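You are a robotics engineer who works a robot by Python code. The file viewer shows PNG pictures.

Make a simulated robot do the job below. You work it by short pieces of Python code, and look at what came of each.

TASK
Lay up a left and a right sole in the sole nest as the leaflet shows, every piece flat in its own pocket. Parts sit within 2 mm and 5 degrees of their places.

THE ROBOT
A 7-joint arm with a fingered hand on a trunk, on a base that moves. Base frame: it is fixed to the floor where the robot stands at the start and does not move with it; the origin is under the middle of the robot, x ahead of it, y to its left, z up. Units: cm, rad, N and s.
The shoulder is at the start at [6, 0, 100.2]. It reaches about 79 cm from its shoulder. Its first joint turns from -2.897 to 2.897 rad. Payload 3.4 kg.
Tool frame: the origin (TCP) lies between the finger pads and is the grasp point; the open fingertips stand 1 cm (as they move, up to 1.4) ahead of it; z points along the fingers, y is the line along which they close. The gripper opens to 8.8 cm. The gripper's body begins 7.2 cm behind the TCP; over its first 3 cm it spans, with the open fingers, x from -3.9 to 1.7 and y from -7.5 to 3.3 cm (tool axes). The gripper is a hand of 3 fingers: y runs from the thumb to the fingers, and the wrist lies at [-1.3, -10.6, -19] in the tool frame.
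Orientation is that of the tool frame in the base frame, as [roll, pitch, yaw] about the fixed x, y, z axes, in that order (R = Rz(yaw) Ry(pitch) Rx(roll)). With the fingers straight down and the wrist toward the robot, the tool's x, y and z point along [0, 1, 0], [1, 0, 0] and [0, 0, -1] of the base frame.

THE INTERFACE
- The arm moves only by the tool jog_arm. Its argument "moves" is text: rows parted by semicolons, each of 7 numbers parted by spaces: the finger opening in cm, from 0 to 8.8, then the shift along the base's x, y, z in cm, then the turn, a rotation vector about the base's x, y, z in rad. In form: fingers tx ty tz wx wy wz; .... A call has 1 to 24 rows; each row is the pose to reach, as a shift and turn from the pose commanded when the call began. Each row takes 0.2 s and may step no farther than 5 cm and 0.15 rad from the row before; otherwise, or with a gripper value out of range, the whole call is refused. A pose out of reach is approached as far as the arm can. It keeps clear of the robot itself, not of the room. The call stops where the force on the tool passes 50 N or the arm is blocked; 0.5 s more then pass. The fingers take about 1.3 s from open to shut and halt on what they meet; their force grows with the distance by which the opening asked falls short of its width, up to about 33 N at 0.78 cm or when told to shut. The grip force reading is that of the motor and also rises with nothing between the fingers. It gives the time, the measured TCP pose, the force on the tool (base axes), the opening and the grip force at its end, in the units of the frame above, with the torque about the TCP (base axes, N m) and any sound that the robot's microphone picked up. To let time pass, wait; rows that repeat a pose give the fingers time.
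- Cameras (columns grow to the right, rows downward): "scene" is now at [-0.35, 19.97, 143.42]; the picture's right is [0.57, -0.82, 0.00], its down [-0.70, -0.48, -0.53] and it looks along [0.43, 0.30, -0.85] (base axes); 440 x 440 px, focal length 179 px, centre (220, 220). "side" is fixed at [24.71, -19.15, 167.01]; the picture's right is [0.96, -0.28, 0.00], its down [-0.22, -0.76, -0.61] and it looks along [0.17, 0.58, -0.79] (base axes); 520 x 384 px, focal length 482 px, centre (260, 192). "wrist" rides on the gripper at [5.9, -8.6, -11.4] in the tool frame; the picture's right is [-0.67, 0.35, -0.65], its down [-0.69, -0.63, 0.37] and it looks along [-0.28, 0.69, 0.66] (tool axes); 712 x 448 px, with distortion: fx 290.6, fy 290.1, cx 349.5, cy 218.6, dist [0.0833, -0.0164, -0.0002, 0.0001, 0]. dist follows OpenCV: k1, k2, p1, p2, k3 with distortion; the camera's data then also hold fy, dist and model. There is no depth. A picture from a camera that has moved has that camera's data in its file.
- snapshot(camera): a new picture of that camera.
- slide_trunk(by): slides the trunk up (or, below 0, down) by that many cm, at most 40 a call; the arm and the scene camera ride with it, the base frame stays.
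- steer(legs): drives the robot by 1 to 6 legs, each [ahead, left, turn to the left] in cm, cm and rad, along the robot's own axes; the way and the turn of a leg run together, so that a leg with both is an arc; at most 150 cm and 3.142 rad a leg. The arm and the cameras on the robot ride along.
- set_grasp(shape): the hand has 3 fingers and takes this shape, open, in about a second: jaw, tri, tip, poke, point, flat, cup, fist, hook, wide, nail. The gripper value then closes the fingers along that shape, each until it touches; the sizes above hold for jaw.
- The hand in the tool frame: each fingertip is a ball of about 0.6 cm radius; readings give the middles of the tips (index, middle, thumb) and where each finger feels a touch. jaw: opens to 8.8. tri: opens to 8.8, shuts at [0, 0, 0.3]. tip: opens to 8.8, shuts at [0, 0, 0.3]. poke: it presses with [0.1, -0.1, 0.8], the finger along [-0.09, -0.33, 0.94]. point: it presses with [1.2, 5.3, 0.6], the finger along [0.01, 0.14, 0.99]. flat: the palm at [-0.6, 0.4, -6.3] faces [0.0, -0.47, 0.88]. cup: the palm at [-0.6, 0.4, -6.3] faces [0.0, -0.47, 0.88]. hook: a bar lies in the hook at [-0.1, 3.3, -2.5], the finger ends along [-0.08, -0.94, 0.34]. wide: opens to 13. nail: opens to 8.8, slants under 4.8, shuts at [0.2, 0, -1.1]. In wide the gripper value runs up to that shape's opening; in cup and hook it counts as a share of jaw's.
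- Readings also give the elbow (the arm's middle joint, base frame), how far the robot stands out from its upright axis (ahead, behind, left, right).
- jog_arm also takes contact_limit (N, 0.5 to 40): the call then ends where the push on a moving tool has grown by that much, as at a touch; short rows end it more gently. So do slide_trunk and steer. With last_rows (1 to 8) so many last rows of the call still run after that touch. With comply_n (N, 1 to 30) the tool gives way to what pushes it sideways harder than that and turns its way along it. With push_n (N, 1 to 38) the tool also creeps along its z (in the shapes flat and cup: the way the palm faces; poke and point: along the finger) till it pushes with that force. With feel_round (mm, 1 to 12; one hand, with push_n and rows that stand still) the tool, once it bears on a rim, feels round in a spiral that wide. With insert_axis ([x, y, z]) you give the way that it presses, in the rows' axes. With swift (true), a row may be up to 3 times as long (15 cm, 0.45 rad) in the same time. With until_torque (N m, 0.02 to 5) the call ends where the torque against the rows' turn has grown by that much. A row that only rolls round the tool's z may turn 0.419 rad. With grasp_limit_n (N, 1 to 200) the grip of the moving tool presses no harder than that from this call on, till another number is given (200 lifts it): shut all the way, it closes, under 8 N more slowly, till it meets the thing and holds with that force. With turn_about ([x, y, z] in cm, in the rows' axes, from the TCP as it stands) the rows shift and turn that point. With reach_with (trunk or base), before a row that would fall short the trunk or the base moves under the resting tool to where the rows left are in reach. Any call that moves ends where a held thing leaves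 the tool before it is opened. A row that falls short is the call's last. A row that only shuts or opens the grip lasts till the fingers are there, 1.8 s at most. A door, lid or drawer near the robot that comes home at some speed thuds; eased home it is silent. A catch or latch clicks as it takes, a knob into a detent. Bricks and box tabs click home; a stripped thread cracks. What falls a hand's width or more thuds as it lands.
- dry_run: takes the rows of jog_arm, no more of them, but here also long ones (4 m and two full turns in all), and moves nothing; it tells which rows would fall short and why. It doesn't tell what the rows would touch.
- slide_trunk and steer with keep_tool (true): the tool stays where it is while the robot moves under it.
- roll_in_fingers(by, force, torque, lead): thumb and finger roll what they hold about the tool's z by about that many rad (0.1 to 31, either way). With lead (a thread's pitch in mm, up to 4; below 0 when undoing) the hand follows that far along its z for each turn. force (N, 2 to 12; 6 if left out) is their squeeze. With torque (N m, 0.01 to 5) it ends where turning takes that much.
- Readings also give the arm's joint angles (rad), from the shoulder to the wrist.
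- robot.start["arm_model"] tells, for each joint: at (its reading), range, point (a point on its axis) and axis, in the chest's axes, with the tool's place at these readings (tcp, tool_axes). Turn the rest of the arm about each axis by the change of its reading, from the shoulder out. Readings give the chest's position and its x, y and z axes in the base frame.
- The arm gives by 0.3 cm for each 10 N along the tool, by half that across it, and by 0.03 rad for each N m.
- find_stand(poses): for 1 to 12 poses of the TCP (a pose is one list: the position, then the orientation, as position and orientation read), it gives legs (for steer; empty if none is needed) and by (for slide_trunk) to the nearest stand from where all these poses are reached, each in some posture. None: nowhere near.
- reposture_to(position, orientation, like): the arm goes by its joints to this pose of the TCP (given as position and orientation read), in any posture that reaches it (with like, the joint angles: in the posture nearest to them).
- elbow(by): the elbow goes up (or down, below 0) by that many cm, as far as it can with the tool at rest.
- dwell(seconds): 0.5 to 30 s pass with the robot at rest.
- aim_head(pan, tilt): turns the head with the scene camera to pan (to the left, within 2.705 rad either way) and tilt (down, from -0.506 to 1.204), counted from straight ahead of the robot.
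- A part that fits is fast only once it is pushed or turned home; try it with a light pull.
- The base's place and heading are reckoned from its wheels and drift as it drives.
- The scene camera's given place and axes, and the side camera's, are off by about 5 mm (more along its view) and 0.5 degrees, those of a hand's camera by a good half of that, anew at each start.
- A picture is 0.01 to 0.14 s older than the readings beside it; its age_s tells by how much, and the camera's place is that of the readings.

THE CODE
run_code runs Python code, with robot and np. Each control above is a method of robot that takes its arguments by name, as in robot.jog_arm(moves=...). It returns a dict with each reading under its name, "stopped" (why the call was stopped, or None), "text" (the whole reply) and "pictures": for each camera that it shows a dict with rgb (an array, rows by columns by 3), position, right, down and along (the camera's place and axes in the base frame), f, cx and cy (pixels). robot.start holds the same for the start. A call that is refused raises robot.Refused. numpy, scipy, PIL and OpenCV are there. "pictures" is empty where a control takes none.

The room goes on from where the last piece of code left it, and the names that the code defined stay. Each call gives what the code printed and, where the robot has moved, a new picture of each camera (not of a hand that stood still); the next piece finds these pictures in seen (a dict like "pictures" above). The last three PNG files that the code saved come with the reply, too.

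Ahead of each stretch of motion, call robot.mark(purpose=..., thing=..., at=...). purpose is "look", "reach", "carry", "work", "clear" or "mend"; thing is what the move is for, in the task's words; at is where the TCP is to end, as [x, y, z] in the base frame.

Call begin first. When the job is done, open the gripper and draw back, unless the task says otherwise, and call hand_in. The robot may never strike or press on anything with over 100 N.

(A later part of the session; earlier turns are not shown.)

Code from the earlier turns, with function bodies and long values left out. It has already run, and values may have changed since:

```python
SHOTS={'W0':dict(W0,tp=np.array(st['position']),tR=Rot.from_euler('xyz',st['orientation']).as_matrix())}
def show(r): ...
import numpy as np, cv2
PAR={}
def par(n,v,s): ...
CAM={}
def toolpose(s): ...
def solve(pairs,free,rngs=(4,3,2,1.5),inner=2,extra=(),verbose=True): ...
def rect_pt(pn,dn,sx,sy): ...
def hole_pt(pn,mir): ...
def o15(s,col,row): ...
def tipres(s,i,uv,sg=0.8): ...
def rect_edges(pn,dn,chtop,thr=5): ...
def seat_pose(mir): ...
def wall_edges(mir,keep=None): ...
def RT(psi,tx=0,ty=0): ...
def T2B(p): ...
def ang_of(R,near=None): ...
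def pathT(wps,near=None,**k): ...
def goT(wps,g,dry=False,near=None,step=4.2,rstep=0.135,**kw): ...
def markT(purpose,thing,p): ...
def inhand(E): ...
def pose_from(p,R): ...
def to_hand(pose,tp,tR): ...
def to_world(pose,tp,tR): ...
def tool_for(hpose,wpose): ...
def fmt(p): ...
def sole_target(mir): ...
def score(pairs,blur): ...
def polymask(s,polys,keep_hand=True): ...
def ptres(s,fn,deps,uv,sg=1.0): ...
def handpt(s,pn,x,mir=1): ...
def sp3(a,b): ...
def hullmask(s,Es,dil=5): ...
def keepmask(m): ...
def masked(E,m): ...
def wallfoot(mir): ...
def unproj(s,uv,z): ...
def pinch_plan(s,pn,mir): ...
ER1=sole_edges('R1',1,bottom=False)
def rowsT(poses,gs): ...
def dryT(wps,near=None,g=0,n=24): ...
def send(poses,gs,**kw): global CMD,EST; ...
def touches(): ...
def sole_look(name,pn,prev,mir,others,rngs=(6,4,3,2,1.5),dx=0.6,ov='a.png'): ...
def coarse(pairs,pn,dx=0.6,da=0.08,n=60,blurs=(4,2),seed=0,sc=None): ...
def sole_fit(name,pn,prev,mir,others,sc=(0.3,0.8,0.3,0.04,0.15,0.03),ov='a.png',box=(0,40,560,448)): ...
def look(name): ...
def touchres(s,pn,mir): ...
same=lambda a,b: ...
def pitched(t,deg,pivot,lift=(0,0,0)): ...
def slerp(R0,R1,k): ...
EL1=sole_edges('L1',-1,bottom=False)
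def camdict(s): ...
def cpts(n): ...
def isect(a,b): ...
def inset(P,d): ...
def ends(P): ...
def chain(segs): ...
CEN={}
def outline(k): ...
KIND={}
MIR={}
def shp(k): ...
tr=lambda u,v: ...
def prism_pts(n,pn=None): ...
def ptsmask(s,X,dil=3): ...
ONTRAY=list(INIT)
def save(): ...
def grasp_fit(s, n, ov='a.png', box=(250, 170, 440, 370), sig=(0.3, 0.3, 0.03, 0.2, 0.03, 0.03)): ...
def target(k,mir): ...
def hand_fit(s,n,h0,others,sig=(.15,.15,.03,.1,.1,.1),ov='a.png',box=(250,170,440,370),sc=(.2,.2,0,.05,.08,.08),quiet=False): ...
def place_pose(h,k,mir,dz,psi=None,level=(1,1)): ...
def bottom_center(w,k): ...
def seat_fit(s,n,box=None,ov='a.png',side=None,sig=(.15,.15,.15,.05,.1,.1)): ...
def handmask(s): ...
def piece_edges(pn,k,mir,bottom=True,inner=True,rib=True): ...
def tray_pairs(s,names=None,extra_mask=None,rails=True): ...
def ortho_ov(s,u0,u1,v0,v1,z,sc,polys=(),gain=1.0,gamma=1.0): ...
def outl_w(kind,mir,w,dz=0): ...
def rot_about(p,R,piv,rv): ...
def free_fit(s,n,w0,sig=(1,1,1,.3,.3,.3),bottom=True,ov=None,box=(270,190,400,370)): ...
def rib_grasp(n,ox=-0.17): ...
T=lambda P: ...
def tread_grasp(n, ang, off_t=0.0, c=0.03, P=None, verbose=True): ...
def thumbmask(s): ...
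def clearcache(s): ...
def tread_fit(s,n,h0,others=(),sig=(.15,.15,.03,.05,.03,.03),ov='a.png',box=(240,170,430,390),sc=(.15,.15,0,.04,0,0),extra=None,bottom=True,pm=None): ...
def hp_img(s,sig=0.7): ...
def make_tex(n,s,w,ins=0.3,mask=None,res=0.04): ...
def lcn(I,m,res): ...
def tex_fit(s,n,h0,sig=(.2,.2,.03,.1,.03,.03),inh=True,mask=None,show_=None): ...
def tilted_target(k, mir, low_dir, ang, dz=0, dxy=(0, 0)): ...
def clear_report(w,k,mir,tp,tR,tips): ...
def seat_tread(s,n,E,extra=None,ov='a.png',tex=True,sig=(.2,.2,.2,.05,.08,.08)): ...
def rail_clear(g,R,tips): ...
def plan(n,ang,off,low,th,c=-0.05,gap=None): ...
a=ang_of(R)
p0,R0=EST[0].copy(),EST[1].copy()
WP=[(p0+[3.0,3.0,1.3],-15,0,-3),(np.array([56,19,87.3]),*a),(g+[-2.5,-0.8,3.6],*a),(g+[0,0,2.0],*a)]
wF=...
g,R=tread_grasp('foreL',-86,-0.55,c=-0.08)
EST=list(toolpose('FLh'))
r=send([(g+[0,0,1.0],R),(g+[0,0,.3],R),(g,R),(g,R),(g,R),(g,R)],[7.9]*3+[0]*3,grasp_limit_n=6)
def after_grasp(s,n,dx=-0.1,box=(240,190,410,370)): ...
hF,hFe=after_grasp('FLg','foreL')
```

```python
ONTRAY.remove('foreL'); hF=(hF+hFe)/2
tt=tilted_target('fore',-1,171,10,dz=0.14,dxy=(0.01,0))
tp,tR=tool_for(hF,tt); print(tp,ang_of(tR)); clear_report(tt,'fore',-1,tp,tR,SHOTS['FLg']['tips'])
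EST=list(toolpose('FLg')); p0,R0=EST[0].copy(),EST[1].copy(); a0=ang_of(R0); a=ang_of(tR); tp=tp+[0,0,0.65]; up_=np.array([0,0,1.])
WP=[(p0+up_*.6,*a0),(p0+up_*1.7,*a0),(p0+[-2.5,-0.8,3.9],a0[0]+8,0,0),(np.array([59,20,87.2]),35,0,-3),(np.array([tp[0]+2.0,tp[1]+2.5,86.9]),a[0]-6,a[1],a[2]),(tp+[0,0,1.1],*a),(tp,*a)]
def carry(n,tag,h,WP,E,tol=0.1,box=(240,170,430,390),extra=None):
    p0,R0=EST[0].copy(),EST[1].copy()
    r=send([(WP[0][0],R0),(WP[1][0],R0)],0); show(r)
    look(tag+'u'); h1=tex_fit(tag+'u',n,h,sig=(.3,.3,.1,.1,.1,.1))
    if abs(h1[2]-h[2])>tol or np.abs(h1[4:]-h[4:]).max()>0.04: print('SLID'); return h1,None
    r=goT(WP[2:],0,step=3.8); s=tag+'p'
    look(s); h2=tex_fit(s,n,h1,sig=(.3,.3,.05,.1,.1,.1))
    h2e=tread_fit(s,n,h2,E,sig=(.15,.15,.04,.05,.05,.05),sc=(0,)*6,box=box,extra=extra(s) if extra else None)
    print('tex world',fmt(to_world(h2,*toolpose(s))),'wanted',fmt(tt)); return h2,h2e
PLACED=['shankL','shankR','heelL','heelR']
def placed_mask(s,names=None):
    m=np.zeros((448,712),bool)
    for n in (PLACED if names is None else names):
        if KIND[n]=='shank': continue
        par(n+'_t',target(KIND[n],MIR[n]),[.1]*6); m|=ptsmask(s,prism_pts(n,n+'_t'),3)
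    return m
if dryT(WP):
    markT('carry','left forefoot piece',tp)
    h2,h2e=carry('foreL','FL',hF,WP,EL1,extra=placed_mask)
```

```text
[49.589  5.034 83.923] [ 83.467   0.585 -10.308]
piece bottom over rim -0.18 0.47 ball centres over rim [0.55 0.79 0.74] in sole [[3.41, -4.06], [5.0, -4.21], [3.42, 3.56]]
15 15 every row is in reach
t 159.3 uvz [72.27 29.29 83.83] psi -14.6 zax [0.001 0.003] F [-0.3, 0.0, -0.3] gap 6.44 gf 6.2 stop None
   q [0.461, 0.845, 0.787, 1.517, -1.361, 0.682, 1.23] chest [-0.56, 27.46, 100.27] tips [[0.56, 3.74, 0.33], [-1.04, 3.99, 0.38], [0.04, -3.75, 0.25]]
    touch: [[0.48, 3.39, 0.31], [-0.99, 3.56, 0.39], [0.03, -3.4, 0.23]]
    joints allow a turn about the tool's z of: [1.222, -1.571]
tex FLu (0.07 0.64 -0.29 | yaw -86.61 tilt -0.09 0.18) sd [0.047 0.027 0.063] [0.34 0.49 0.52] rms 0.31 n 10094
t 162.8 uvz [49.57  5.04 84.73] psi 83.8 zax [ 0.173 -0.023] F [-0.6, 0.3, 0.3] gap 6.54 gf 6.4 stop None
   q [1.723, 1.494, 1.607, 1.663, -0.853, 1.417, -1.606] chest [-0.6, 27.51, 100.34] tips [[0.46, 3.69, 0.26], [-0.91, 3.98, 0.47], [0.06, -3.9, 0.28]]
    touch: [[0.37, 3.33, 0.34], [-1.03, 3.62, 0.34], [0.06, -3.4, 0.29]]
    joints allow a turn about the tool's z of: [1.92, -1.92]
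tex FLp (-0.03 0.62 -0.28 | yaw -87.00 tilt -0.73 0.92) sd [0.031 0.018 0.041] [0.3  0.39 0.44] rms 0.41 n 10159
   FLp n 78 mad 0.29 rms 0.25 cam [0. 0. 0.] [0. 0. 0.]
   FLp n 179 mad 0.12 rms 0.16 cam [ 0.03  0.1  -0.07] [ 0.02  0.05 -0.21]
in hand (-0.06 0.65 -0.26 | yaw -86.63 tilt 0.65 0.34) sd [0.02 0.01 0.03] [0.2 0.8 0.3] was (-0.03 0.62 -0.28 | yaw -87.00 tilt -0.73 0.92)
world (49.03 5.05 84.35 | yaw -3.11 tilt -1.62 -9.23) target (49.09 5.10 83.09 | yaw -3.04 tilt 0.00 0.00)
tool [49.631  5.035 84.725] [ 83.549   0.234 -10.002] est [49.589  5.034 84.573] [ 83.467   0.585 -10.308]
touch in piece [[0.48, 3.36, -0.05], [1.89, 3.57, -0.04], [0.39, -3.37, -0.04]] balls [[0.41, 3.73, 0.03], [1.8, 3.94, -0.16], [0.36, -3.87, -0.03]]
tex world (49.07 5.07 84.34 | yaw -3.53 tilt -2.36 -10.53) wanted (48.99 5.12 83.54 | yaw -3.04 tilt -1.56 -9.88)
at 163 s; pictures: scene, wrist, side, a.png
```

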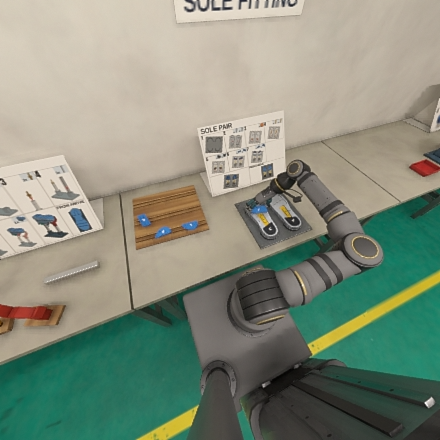

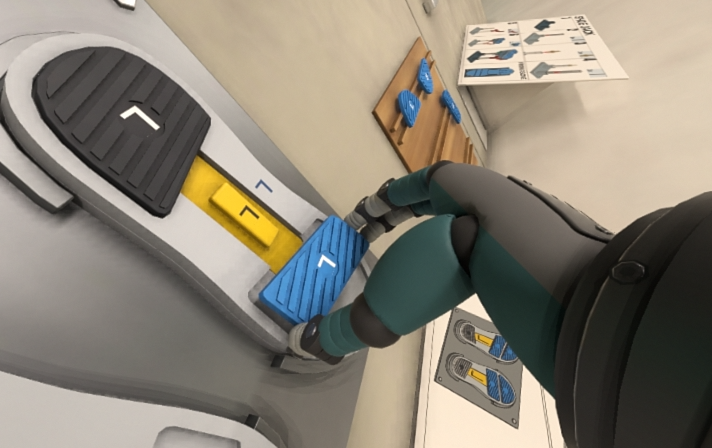

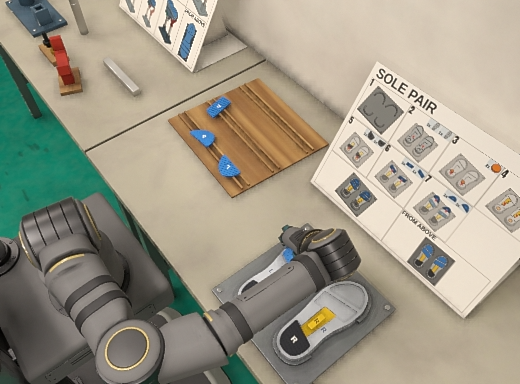

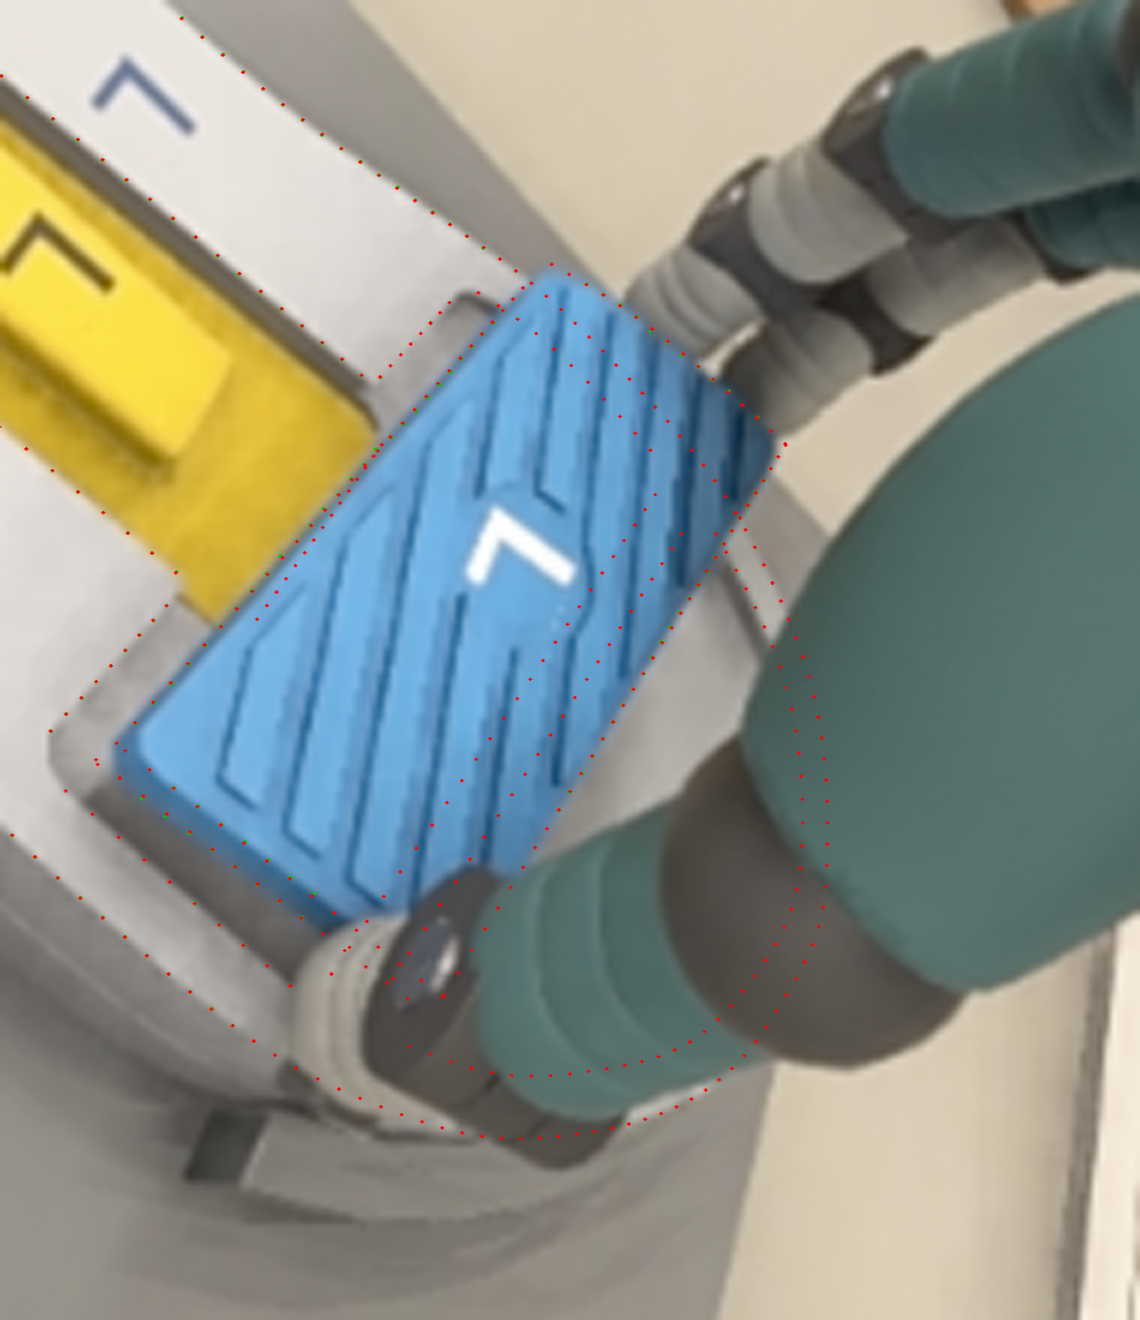

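```python
def lower(n,tag,s_prev,h,E,bias=(0,0,0),box=(240,190,410,370),extra=None,lim=3,yaw=True):
    global EST
    EST=list(toolpose(s_prev)); p0,R0=EST[0].copy(),EST[1].copy(); w=to_world(h,p0,R0); k=KIND[n]; m=MIR[n]
    # match the bottom outline, not the top centre
    d=outl_w(k,m,tt,-0.5).mean(0)-outl_w(k,m,w,-0.5).mean(0)+bias; dy=tt[3]-w[3]; print('d',d.round(3),'yaw',np.degrees(dy).round(2))
    if yaw and abs(dy)>0.005: p1,R1_=rot_about(p0,R0,w[:3],[0,0,dy])
    else: p1,R1_=p0,R0
    poses=[(p1+[d[0],d[1],d[2]*f],R1_) for f in ((0.3,0.7,1.0) if d[2]<-0.3 else (0.5,1.0))]
    r=send(poses,0,contact_limit=lim); show(r); return check(n,tag,h,E,box,extra)
def check(n,s,h,E,box=(240,190,410,370),extra=None):
    look(s); h3=tex_fit(s,n,h,sig=(.3,.3,.05,.1,.1,.1))
    h3e=tread_fit(s,n,h3,E,sig=(.15,.15,.04,.05,.05,.05),sc=(0,)*6,box=box,extra=extra(s) if extra else None)
    w=to_world(h3,*toolpose(s)); print('tex world',fmt(w),'wanted',fmt(tt)); clear_report(to_world((h3+h3e)/2,*toolpose(s)),KIND[n],MIR[n],*toolpose(s),SHOTS[s]['tips']); return h3,h3e
markT('carry','left forefoot piece',tool_for(hF,tt)[0])
h3,h3e=lower('foreL','FLq','FLp',(h2+h2e)/2,EL1,extra=placed_mask)
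```

```text
d [-0.063  0.065 -0.805] yaw 0.28
t 164.0 uvz [49.46  5.1  83.8 ] psi 83.7 zax [ 0.172 -0.024] F [0.3, 0.5, 0.6] gap 6.74 gf 6.0 stop None
   q [1.724, 1.503, 1.59, 1.67, -0.864, 1.401, -1.611] chest [-0.6, 27.5, 100.34] tips [[0.48, 3.8, 0.45], [-0.84, 4.05, 0.32], [-0.12, -3.79, 0.33]]
    touch: [[0.5, 3.37, 0.42], [-0.95, 3.67, 0.37], [-0.01, -3.44, 0.33]]
    joints allow a turn about the tool's z of: [1.396, -1.92]
tex FLq (-0.03 0.66 -0.27 | yaw -87.33 tilt -1.94 1.52) sd [0.031 0.018 0.041] [0.31 0.41 0.47] rms 0.41 n 10137
   FLq n 80 mad 0.27 rms 0.27 cam [0. 0. 0.] [0. 0. 0.]
   FLq n 159 mad 0.13 rms 0.17 cam [0.1  0.05 0.02] [-0.05  0.04 -0.19]
in hand (-0.03 0.66 -0.29 | yaw -86.45 tilt -0.25 0.63) sd [0.02 0.01 0.03] [0.2 0.9 0.3] was (-0.03 0.66 -0.27 | yaw -87.33 tilt -1.94 1.52)
world (48.99 5.14 83.44 | yaw -3.01 tilt -2.06 -9.99) target (49.09 5.10 83.09 | yaw -3.04 tilt 0.00 0.00)
tool [49.595  5.102 83.843] [83.489  0.273 -9.912] est [49.568  5.1   83.92 ] [ 83.549   0.234 -10.002]
touch in piece [[0.37, 3.39, -0.09], [1.84, 3.6, -0.05], [0.46, -3.44, -0.08]] balls [[0.42, 3.82, -0.12], [1.75, 3.98, 0.01], [0.55, -3.8, -0.08]]
tex world (49.00 5.14 83.46 | yaw -3.97 tilt -3.13 -11.56) wanted (48.99 5.12 83.54 | yaw -3.04 tilt -1.56 -9.88)
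piece bottom over rim -0.26 0.36 ball centres over rim [0.39 0.74 0.65] in sole [[3.51, -4.18], [4.8, -4.36], [3.61, 3.43]]
at 164 s; pictures: scene, wrist, side, a.png
```

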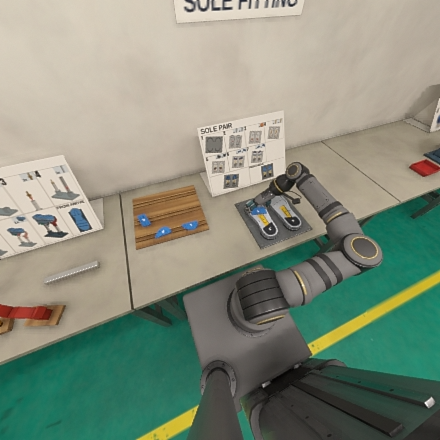

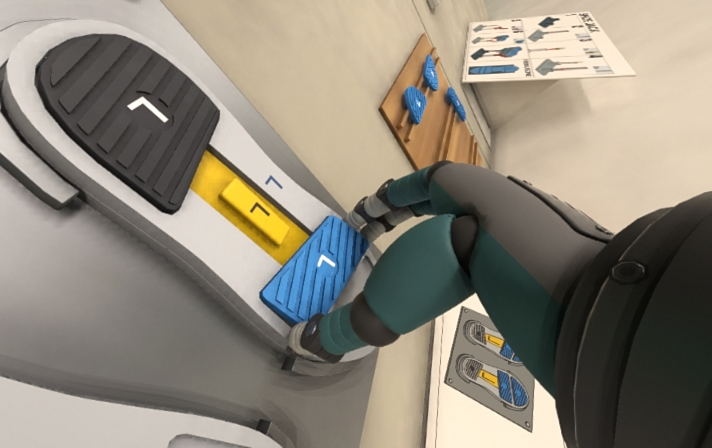

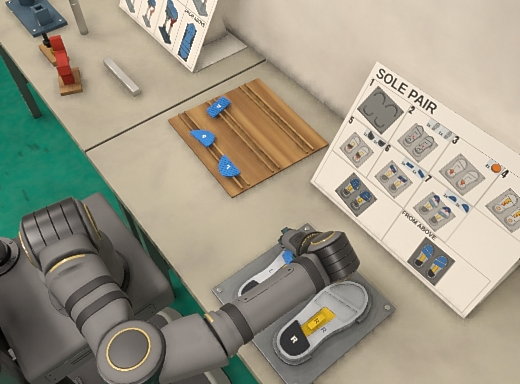

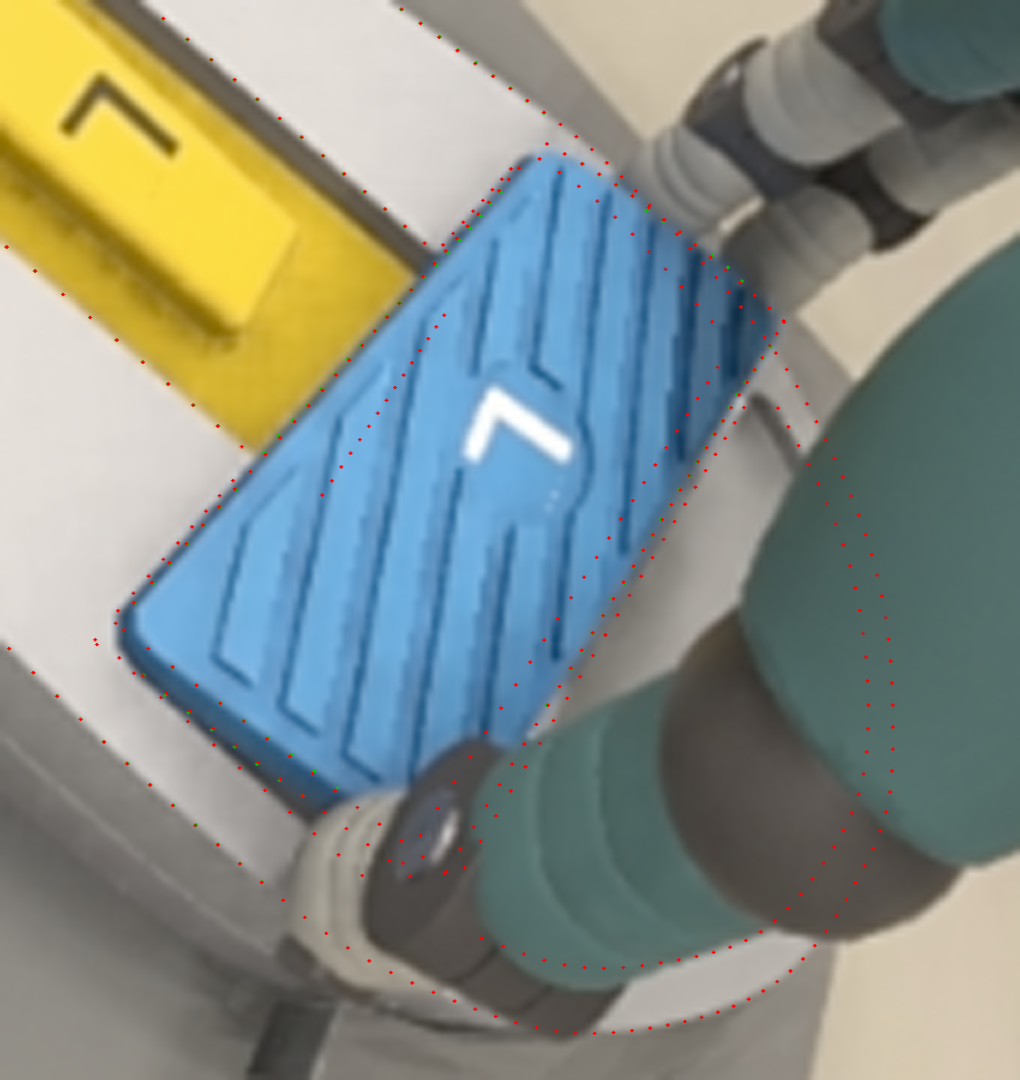

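```python
def release(n,s_prev,s,E,gaps,thing,extra=None,shift=(0,0,0),rise=2.2):
    global EST
    EST=list(toolpose(s_prev)); p0,R0=EST[0].copy(),EST[1].copy(); p1=p0+shift
    markT('clear',thing,p1+[0,0,rise])
    r=send([(p1,R0),(p1,R0),(p1+[0,0,0.8],R0),(p1+[0,0,rise],R0)],gaps); show(r)
    look(s); CAM[s]['mask']=handmask(s)|thumbmask(s)
    return seat_tread(s,n,E,extra=extra(s) if extra else None)
w=release('foreL','FLq','FLv',EL1,[7.5,7.5,7.7,7.9],'left forefoot piece',extra=placed_mask)
```

```text
t 165.9 uvz [49.57  5.13 85.9 ] psi 83.7 zax [ 0.172 -0.024] F [0.2, 0.0, 0.2] gap 7.92 gf 0.0 stop None
   q [1.721, 1.468, 1.625, 1.66, -0.829, 1.428, -1.593] chest [-0.6, 27.51, 100.34] tips [[0.54, 4.48, 0.42], [-0.86, 4.46, 0.29], [-0.02, -4.6, 0.2]]
    joints allow a turn about the tool's z of: [1.92, -1.745]
   FLv n 168 mad 0.10 rms 0.13 cam [0.04 0.08 0.07] [-0.07  0.05 -0.18]
tex FLv (49.16 5.13 83.06 | yaw -3.87 tilt -0.54 -0.48) sd [0.043 0.04  0.07 ] [0.34 0.49 0.43] rms 0.31 n 10392
  tex off target (0.06 0.03 -0.03 | yaw -0.83 tilt -0.54 -0.48)
   FLv n 54 mad 0.10 rms 0.09 cam [0.04 0.08 0.07] [-0.07  0.05 -0.18]
  edges off target (0.01 0.03 -0.02 | yaw -0.73 tilt -0.50 -0.36) [0.11 0.06 0.13] [0.5 1.1 1.2]
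at 166 s; pictures: scene, wrist, side, a.png
```

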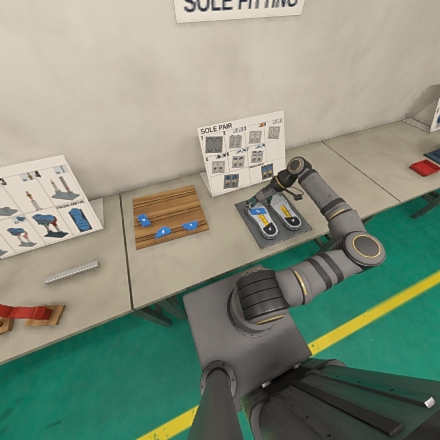

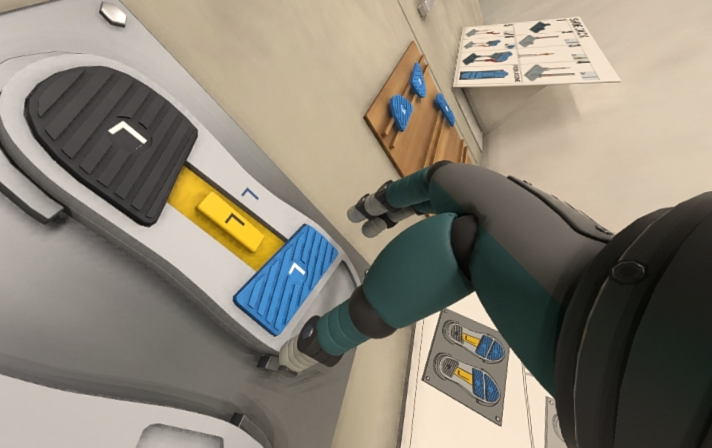

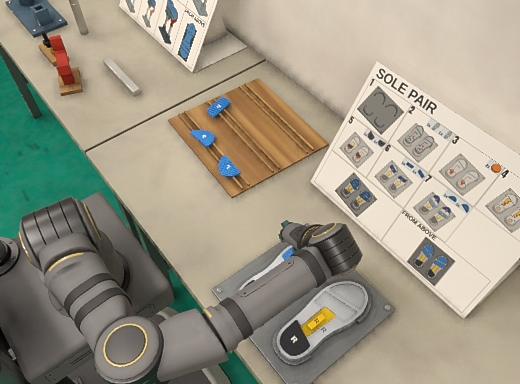

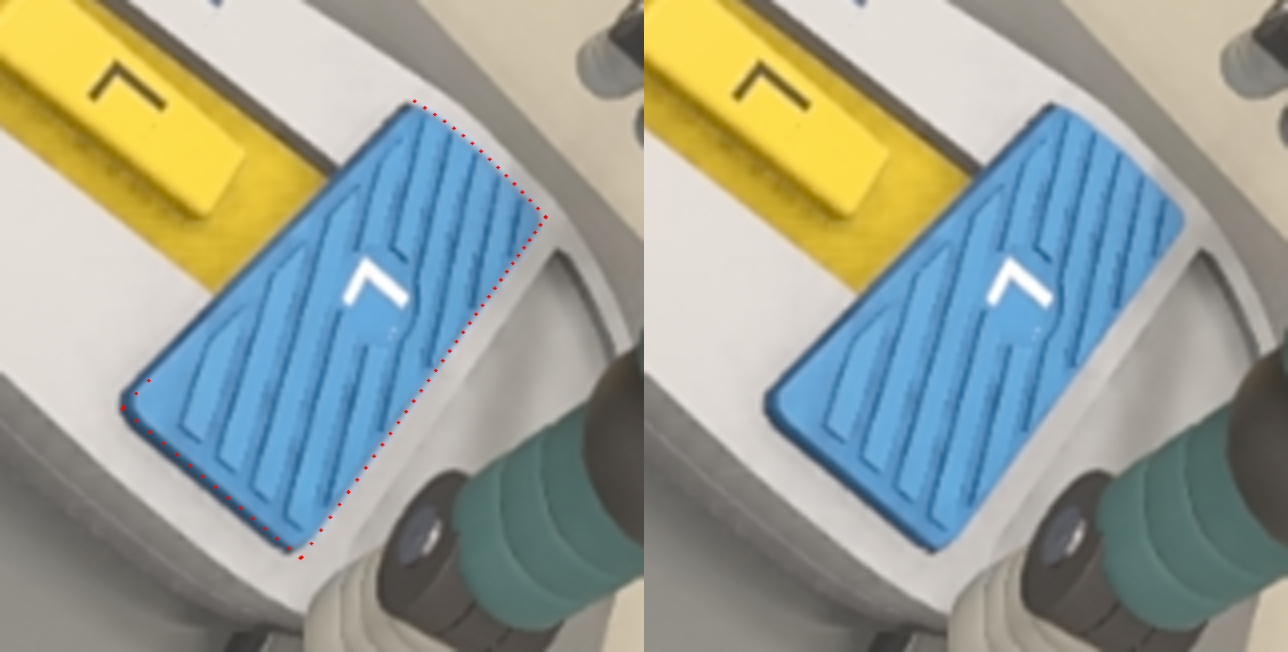

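```python
PLACED.append('foreL')
g,R=tread_grasp('foreR',95,0.0,c=-0.08); a=ang_of(R)
EST=list(toolpose('FLv')); p0,R0=EST[0].copy(),EST[1].copy()
WP=[(p0+[1.0,3.5,1.3],78,0,-8),(np.array([56,28,87.3]),42,0,-3),(g+[-1.0,-3.0,3.6],a[0]+3,0,0),(g+[0,0,2.0],*a)]
def hover_fit(s,n,box=(230,200,400,380),sig=(.3,.3,.001,.1,.0001,.0001)):
    look(s); CAM[s]['mask']=handmask(s)|thumbmask(s); solve(tray_pairs(s),['cam_'+s],rngs=(5,3,2,1.5)); print(toolpose(s)[0],ang_of(toolpose(s)[1]))
    w=free_fit(s,n,PAR[n],sig=sig,bottom=True,ov='a.png',box=box); print('was',fmt(PAR[n])); return w
if dryT(WP):
    markT('reach','right forefoot piece',g)
    r=goT(WP,7.9)
    wF=hover_fit('FRh','foreR')
```

```text
index 3.44 middle 3.36 thumb -3.39 width 6.79 slopes [ 3.1  3.6 12.3]
13 13 every row is in reach
t 169.0 uvz [63.33 52.32 83.96] psi 9.4 zax [-0.002 -0.005] F [0.8, -1.2, -0.4] gap 7.92 gf 0.1 stop None
   q [0.012, 0.756, 0.75, 1.627, -1.354, 0.661, 1.319] chest [-0.52, 27.55, 100.14] tips [[0.54, 4.48, 0.42], [-0.86, 4.46, 0.29], [-0.02, -4.6, 0.2]]
    joints allow a turn about the tool's z of: [1.396, -1.92]
   FRh n 168 mad 0.22 rms 0.30 cam [-0.01  0.03 -0.03] [ 0.04 -0.08  0.07]
[63.437 52.333 83.905] [ 9.391  0.054 -0.302]
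   FRh n 89 mad 0.18 rms 0.20 cam [-0.01  0.03 -0.03] [ 0.04 -0.08  0.07]
FRh (63.48 52.23 81.84 | yaw -85.63 tilt 0.00 -0.00) sd [0.01 0.   0.  ] [0.2 0.  0. ]
was (63.49 52.24 81.84 | yaw -85.68 tilt 0.00 -0.00)
at 169 s; pictures: scene, wrist, side, a.png
```

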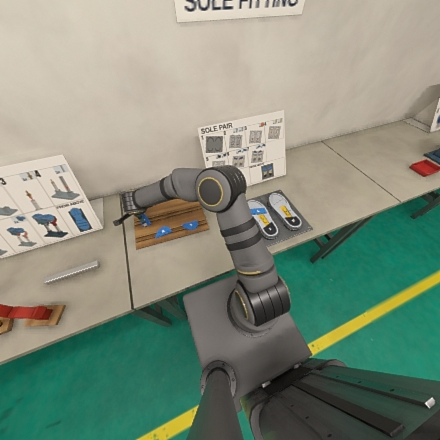

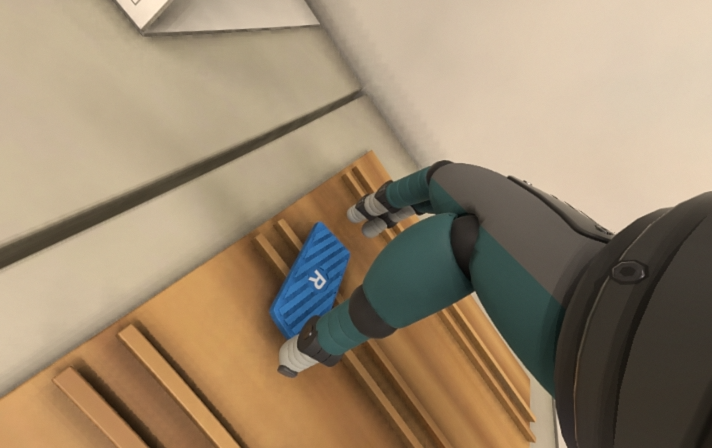

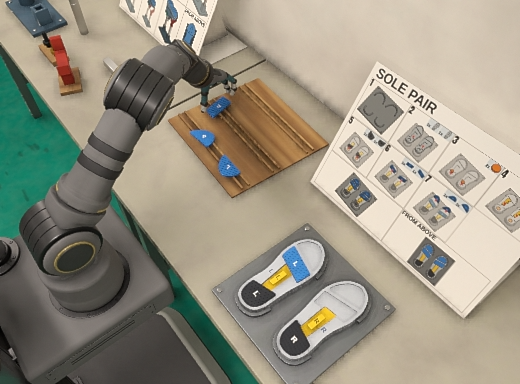

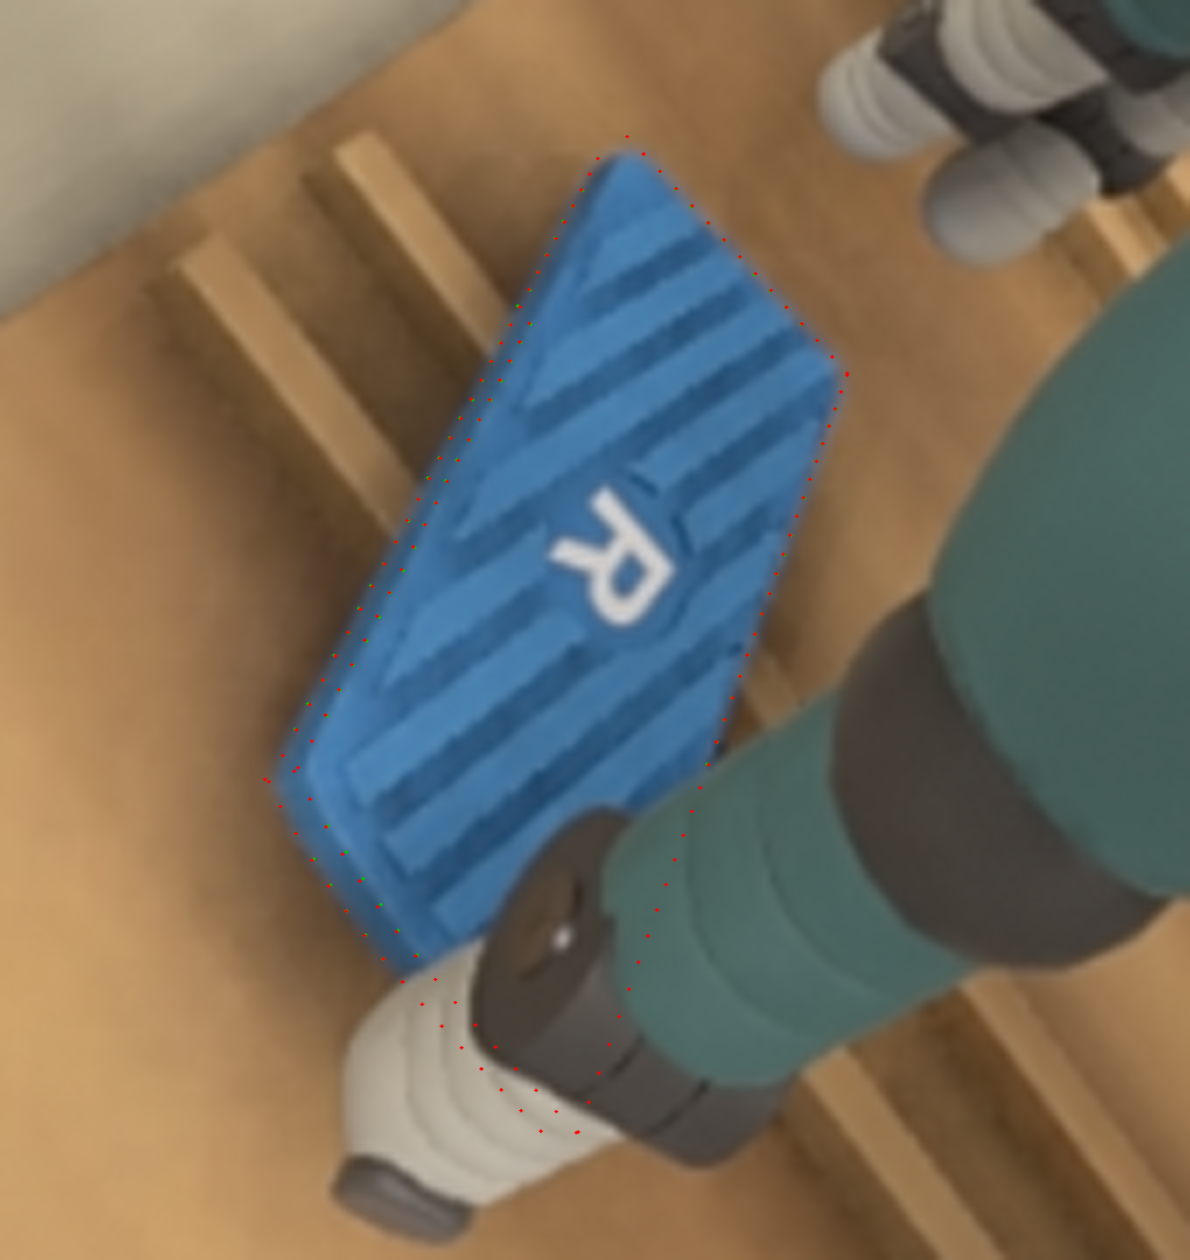

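```python
PAR['foreR'][:]=wF; make_tex('foreR','FRh',wF)
g,R=tread_grasp('foreR',95,0.1,c=-0.08)
EST=list(toolpose('FRh'))
markT('reach','right forefoot piece',g)
r=send([(g+[0,0,1.0],R),(g+[0,0,.3],R),(g,R),(g,R),(g,R),(g,R)],[7.9]*3+[0]*3,grasp_limit_n=6); show(r)
hF,hFe=after_grasp('FRg','foreR',dx=0)
```

```text
index 3.45 middle 3.37 thumb -3.37 width 6.77 slopes [ 3.1  3.6 12.9]
t 171.3 uvz [63.43 52.44 82.19] psi 9.2 zax [0.004 0.003] F [-0.2, -0.3, -0.3] gap 6.66 gf 6.2 stop None
   q [0.005, 0.792, 0.735, 1.637, -1.433, 0.641, 1.391] chest [-0.52, 27.56, 100.11] tips [[0.47, 3.82, 0.43], [-0.85, 3.77, 0.39], [0.05, -3.84, 0.33]]
    mean force: [-0.17, -0.16, -0.03]
    touch: [[0.47, 3.47, 0.3], [-0.88, 3.44, 0.28], [-0.08, -3.42, 0.19]]
    joints allow a turn about the tool's z of: [1.396, -1.92]
   FRg n 67 mad 0.36 rms 0.40 cam [ 0.02 -0.06 -0.05] [ 0.07 -0.02  0.01]
if unmoved (-0.06 -0.03 -0.23 | yaw -94.87 tilt -0.12 0.25)
tex FRg (-0.04 -0.07 -0.23 | yaw -94.03 tilt 0.26 1.78) sd [0.03  0.019 0.038] [0.18 0.86 0.6 ] rms 0.21 n 8360
   FRg n 87 mad 0.18 rms 0.21 cam [ 0.02 -0.06 -0.05] [ 0.07 -0.02  0.01]
in hand (-0.05 -0.05 -0.21 | yaw -94.17 tilt 0.02 1.32) sd [0.03 0.02 0.03] [0.2 0.4 0.4] was (-0.04 -0.07 -0.23 | yaw -94.03 tilt 0.26 1.78)
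world (63.49 52.21 81.86 | yaw -84.92 tilt -0.04 1.07) target (49.16 -6.20 83.09 | yaw 4.07 tilt 0.00 0.00)
tool [63.533 52.273 82.074] [ 9.247 -0.252  0.121] est [63.486 52.336 82.01 ] [ 9.373 -0.001  0.   ]
touch in piece [[-0.78, 3.48, -0.0], [0.57, 3.55, 0.01], [0.27, -3.35, -0.05]] balls [[-0.8, 3.83, -0.13], [0.52, 3.88, -0.09], [0.17, -3.78, -0.2]]
at 171 s; pictures: scene, wrist, side, a.png
```

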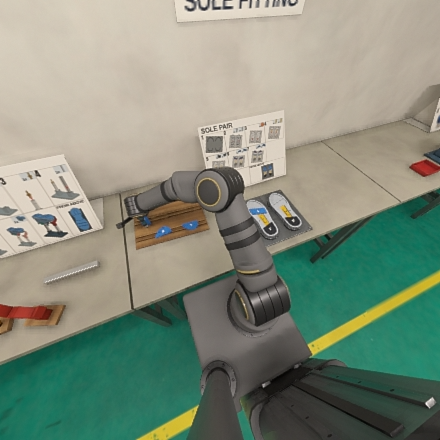

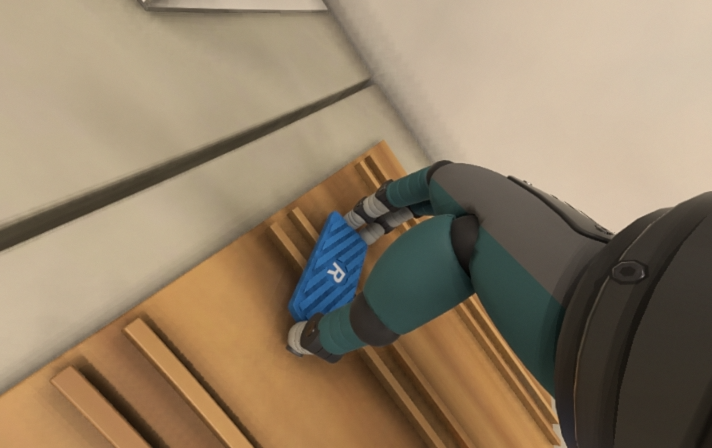

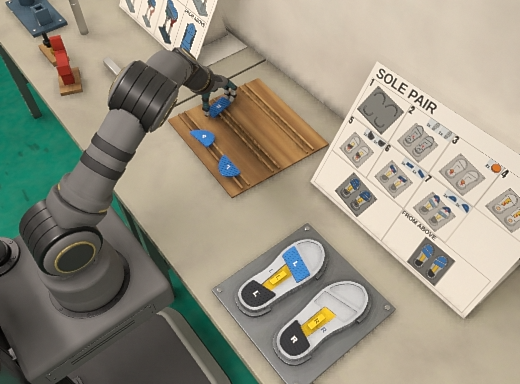

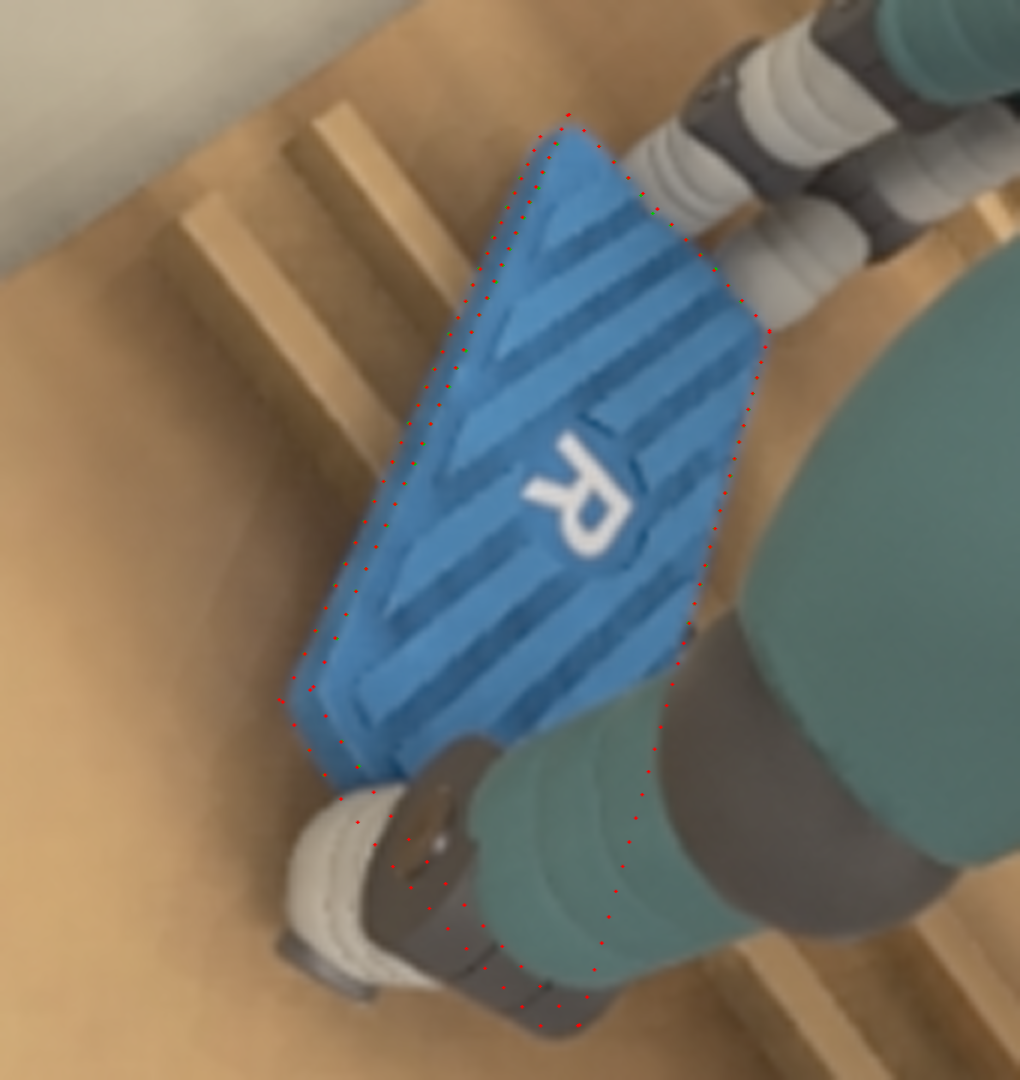

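```python
ONTRAY.remove('foreR'); hF=(hF+hFe)/2
tt=tilted_target('fore',1,192,12,dz=0.17,dxy=(0.015,0))
tp,tR=tool_for(hF,tt); print(tp,ang_of(tR)); clear_report(tt,'fore',1,tp,tR,SHOTS['FRg']['tips']); print((outl_w('fore',1,tt,-0.5)[[0,33],2]-82.91).round(2))
EST=list(toolpose('FRg')); p0,R0=EST[0].copy(),EST[1].copy(); a0=ang_of(R0); a=ang_of(tR); tp=tp+[0,0,0.55]
WP=[(p0+up_*.6,*a0),(p0+up_*1.7,*a0),(p0+[-0.8,-3.0,3.9],a0[0]+4,0,0),(np.array([55.5,22,87.3]),52,0,-5),(np.array([tp[0]+1.0,tp[1]+3.5,86.9]),a[0]-5,a[1],a[2]),(tp+[0,0,1.1],*a),(tp,*a)]
if dryT(WP):
    markT('carry','right forefoot piece',tp)
    h2,h2e=carry('foreR','FR',hF,WP,ER1,extra=placed_mask)
```

```text
[48.925 -6.21  83.816] [ 98.328  -2.328 -12.115]
piece bottom over rim -0.15 0.57 ball centres over rim [0.54 0.85 0.42] in sole [[2.27, 3.47], [3.55, 3.51], [3.26, -4.14]]
[-0.15 -0.06]
17 17 every row is in reach
t 172.2 uvz [63.47 52.52 83.75] psi 9.2 zax [0.004 0.003] F [0.7, 0.8, 0.6] gap 6.59 gf 6.0 stop None
   q [0.023, 0.764, 0.761, 1.632, -1.382, 0.658, 1.339] chest [-0.52, 27.56, 100.11] tips [[0.47, 3.82, 0.43], [-0.85, 3.77, 0.39], [0.05, -3.84, 0.33]]
    touch: [[0.48, 3.35, 0.29], [-0.89, 3.43, 0.3], [-0.08, -3.44, 0.29]]
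    joints allow a turn about the tool's z of: [1.396, -1.92]
tex FRu (-0.04 -0.07 -0.23 | yaw -93.97 tilt -1.63 2.08) sd [0.038 0.025 0.049] [0.19 1.03 0.67] rms 0.2 n 8281
t 176.3 uvz [48.85 -6.1  84.42] psi 98.7 zax [0.208 0.074] F [0.3, 0.1, 0.7] gap 6.58 gf 6.1 stop None
   q [1.459, 1.525, 1.573, 0.935, -0.853, 1.85, -2.192] chest [-0.61, 27.49, 100.44] tips [[0.47, 3.82, 0.43], [-0.85, 3.77, 0.39], [0.05, -3.84, 0.33]]
    touch: [[0.56, 3.39, 0.36], [-0.9, 3.38, 0.27], [-0.1, -3.43, 0.23]]
    joints allow a turn about the tool's z of: [2.618, -0.873]
tex FRp (-0.08 -0.11 -0.20 | yaw -93.78 tilt 1.67 3.87) sd [0.031 0.02  0.04 ] [0.2  0.78 0.53] rms 0.51 n 8266
   FRp n 78 mad 0.14 rms 0.23 cam [0. 0. 0.] [0. 0. 0.]
   FRp n 216 mad 0.16 rms 0.23 cam [ 0.18 -0.07  0.02] [-0.02 -0.01 -0.18]
in hand (-0.09 -0.11 -0.21 | yaw -93.89 tilt -0.26 1.89) sd [0.03 0.02 0.04] [0.3 0.5 0.5] was (-0.08 -0.11 -0.20 | yaw -93.78 tilt 1.67 3.87)
world (49.21 -6.26 84.25 | yaw 4.13 tilt 2.39 -12.58) target (49.16 -6.20 83.09 | yaw 4.07 tilt 0.00 0.00)
tool [49.049 -6.208 84.437] [ 98.23   -2.47  -12.529] est [48.925 -6.21  84.366] [ 98.328  -2.328 -12.115]
touch in piece [[-0.9, 3.43, -0.04], [0.56, 3.51, 0.05], [0.22, -3.33, -0.13]] balls [[-0.84, 3.86, -0.09], [0.48, 3.9, -0.06], [0.1, -3.75, -0.25]]
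tex world (49.21 -6.26 84.26 | yaw 4.06 tilt 0.14 -10.94) wanted (49.04 -6.23 83.61 | yaw 4.07 tilt 2.49 -11.74)
at 176 s; pictures: scene, wrist, side, a.png
```

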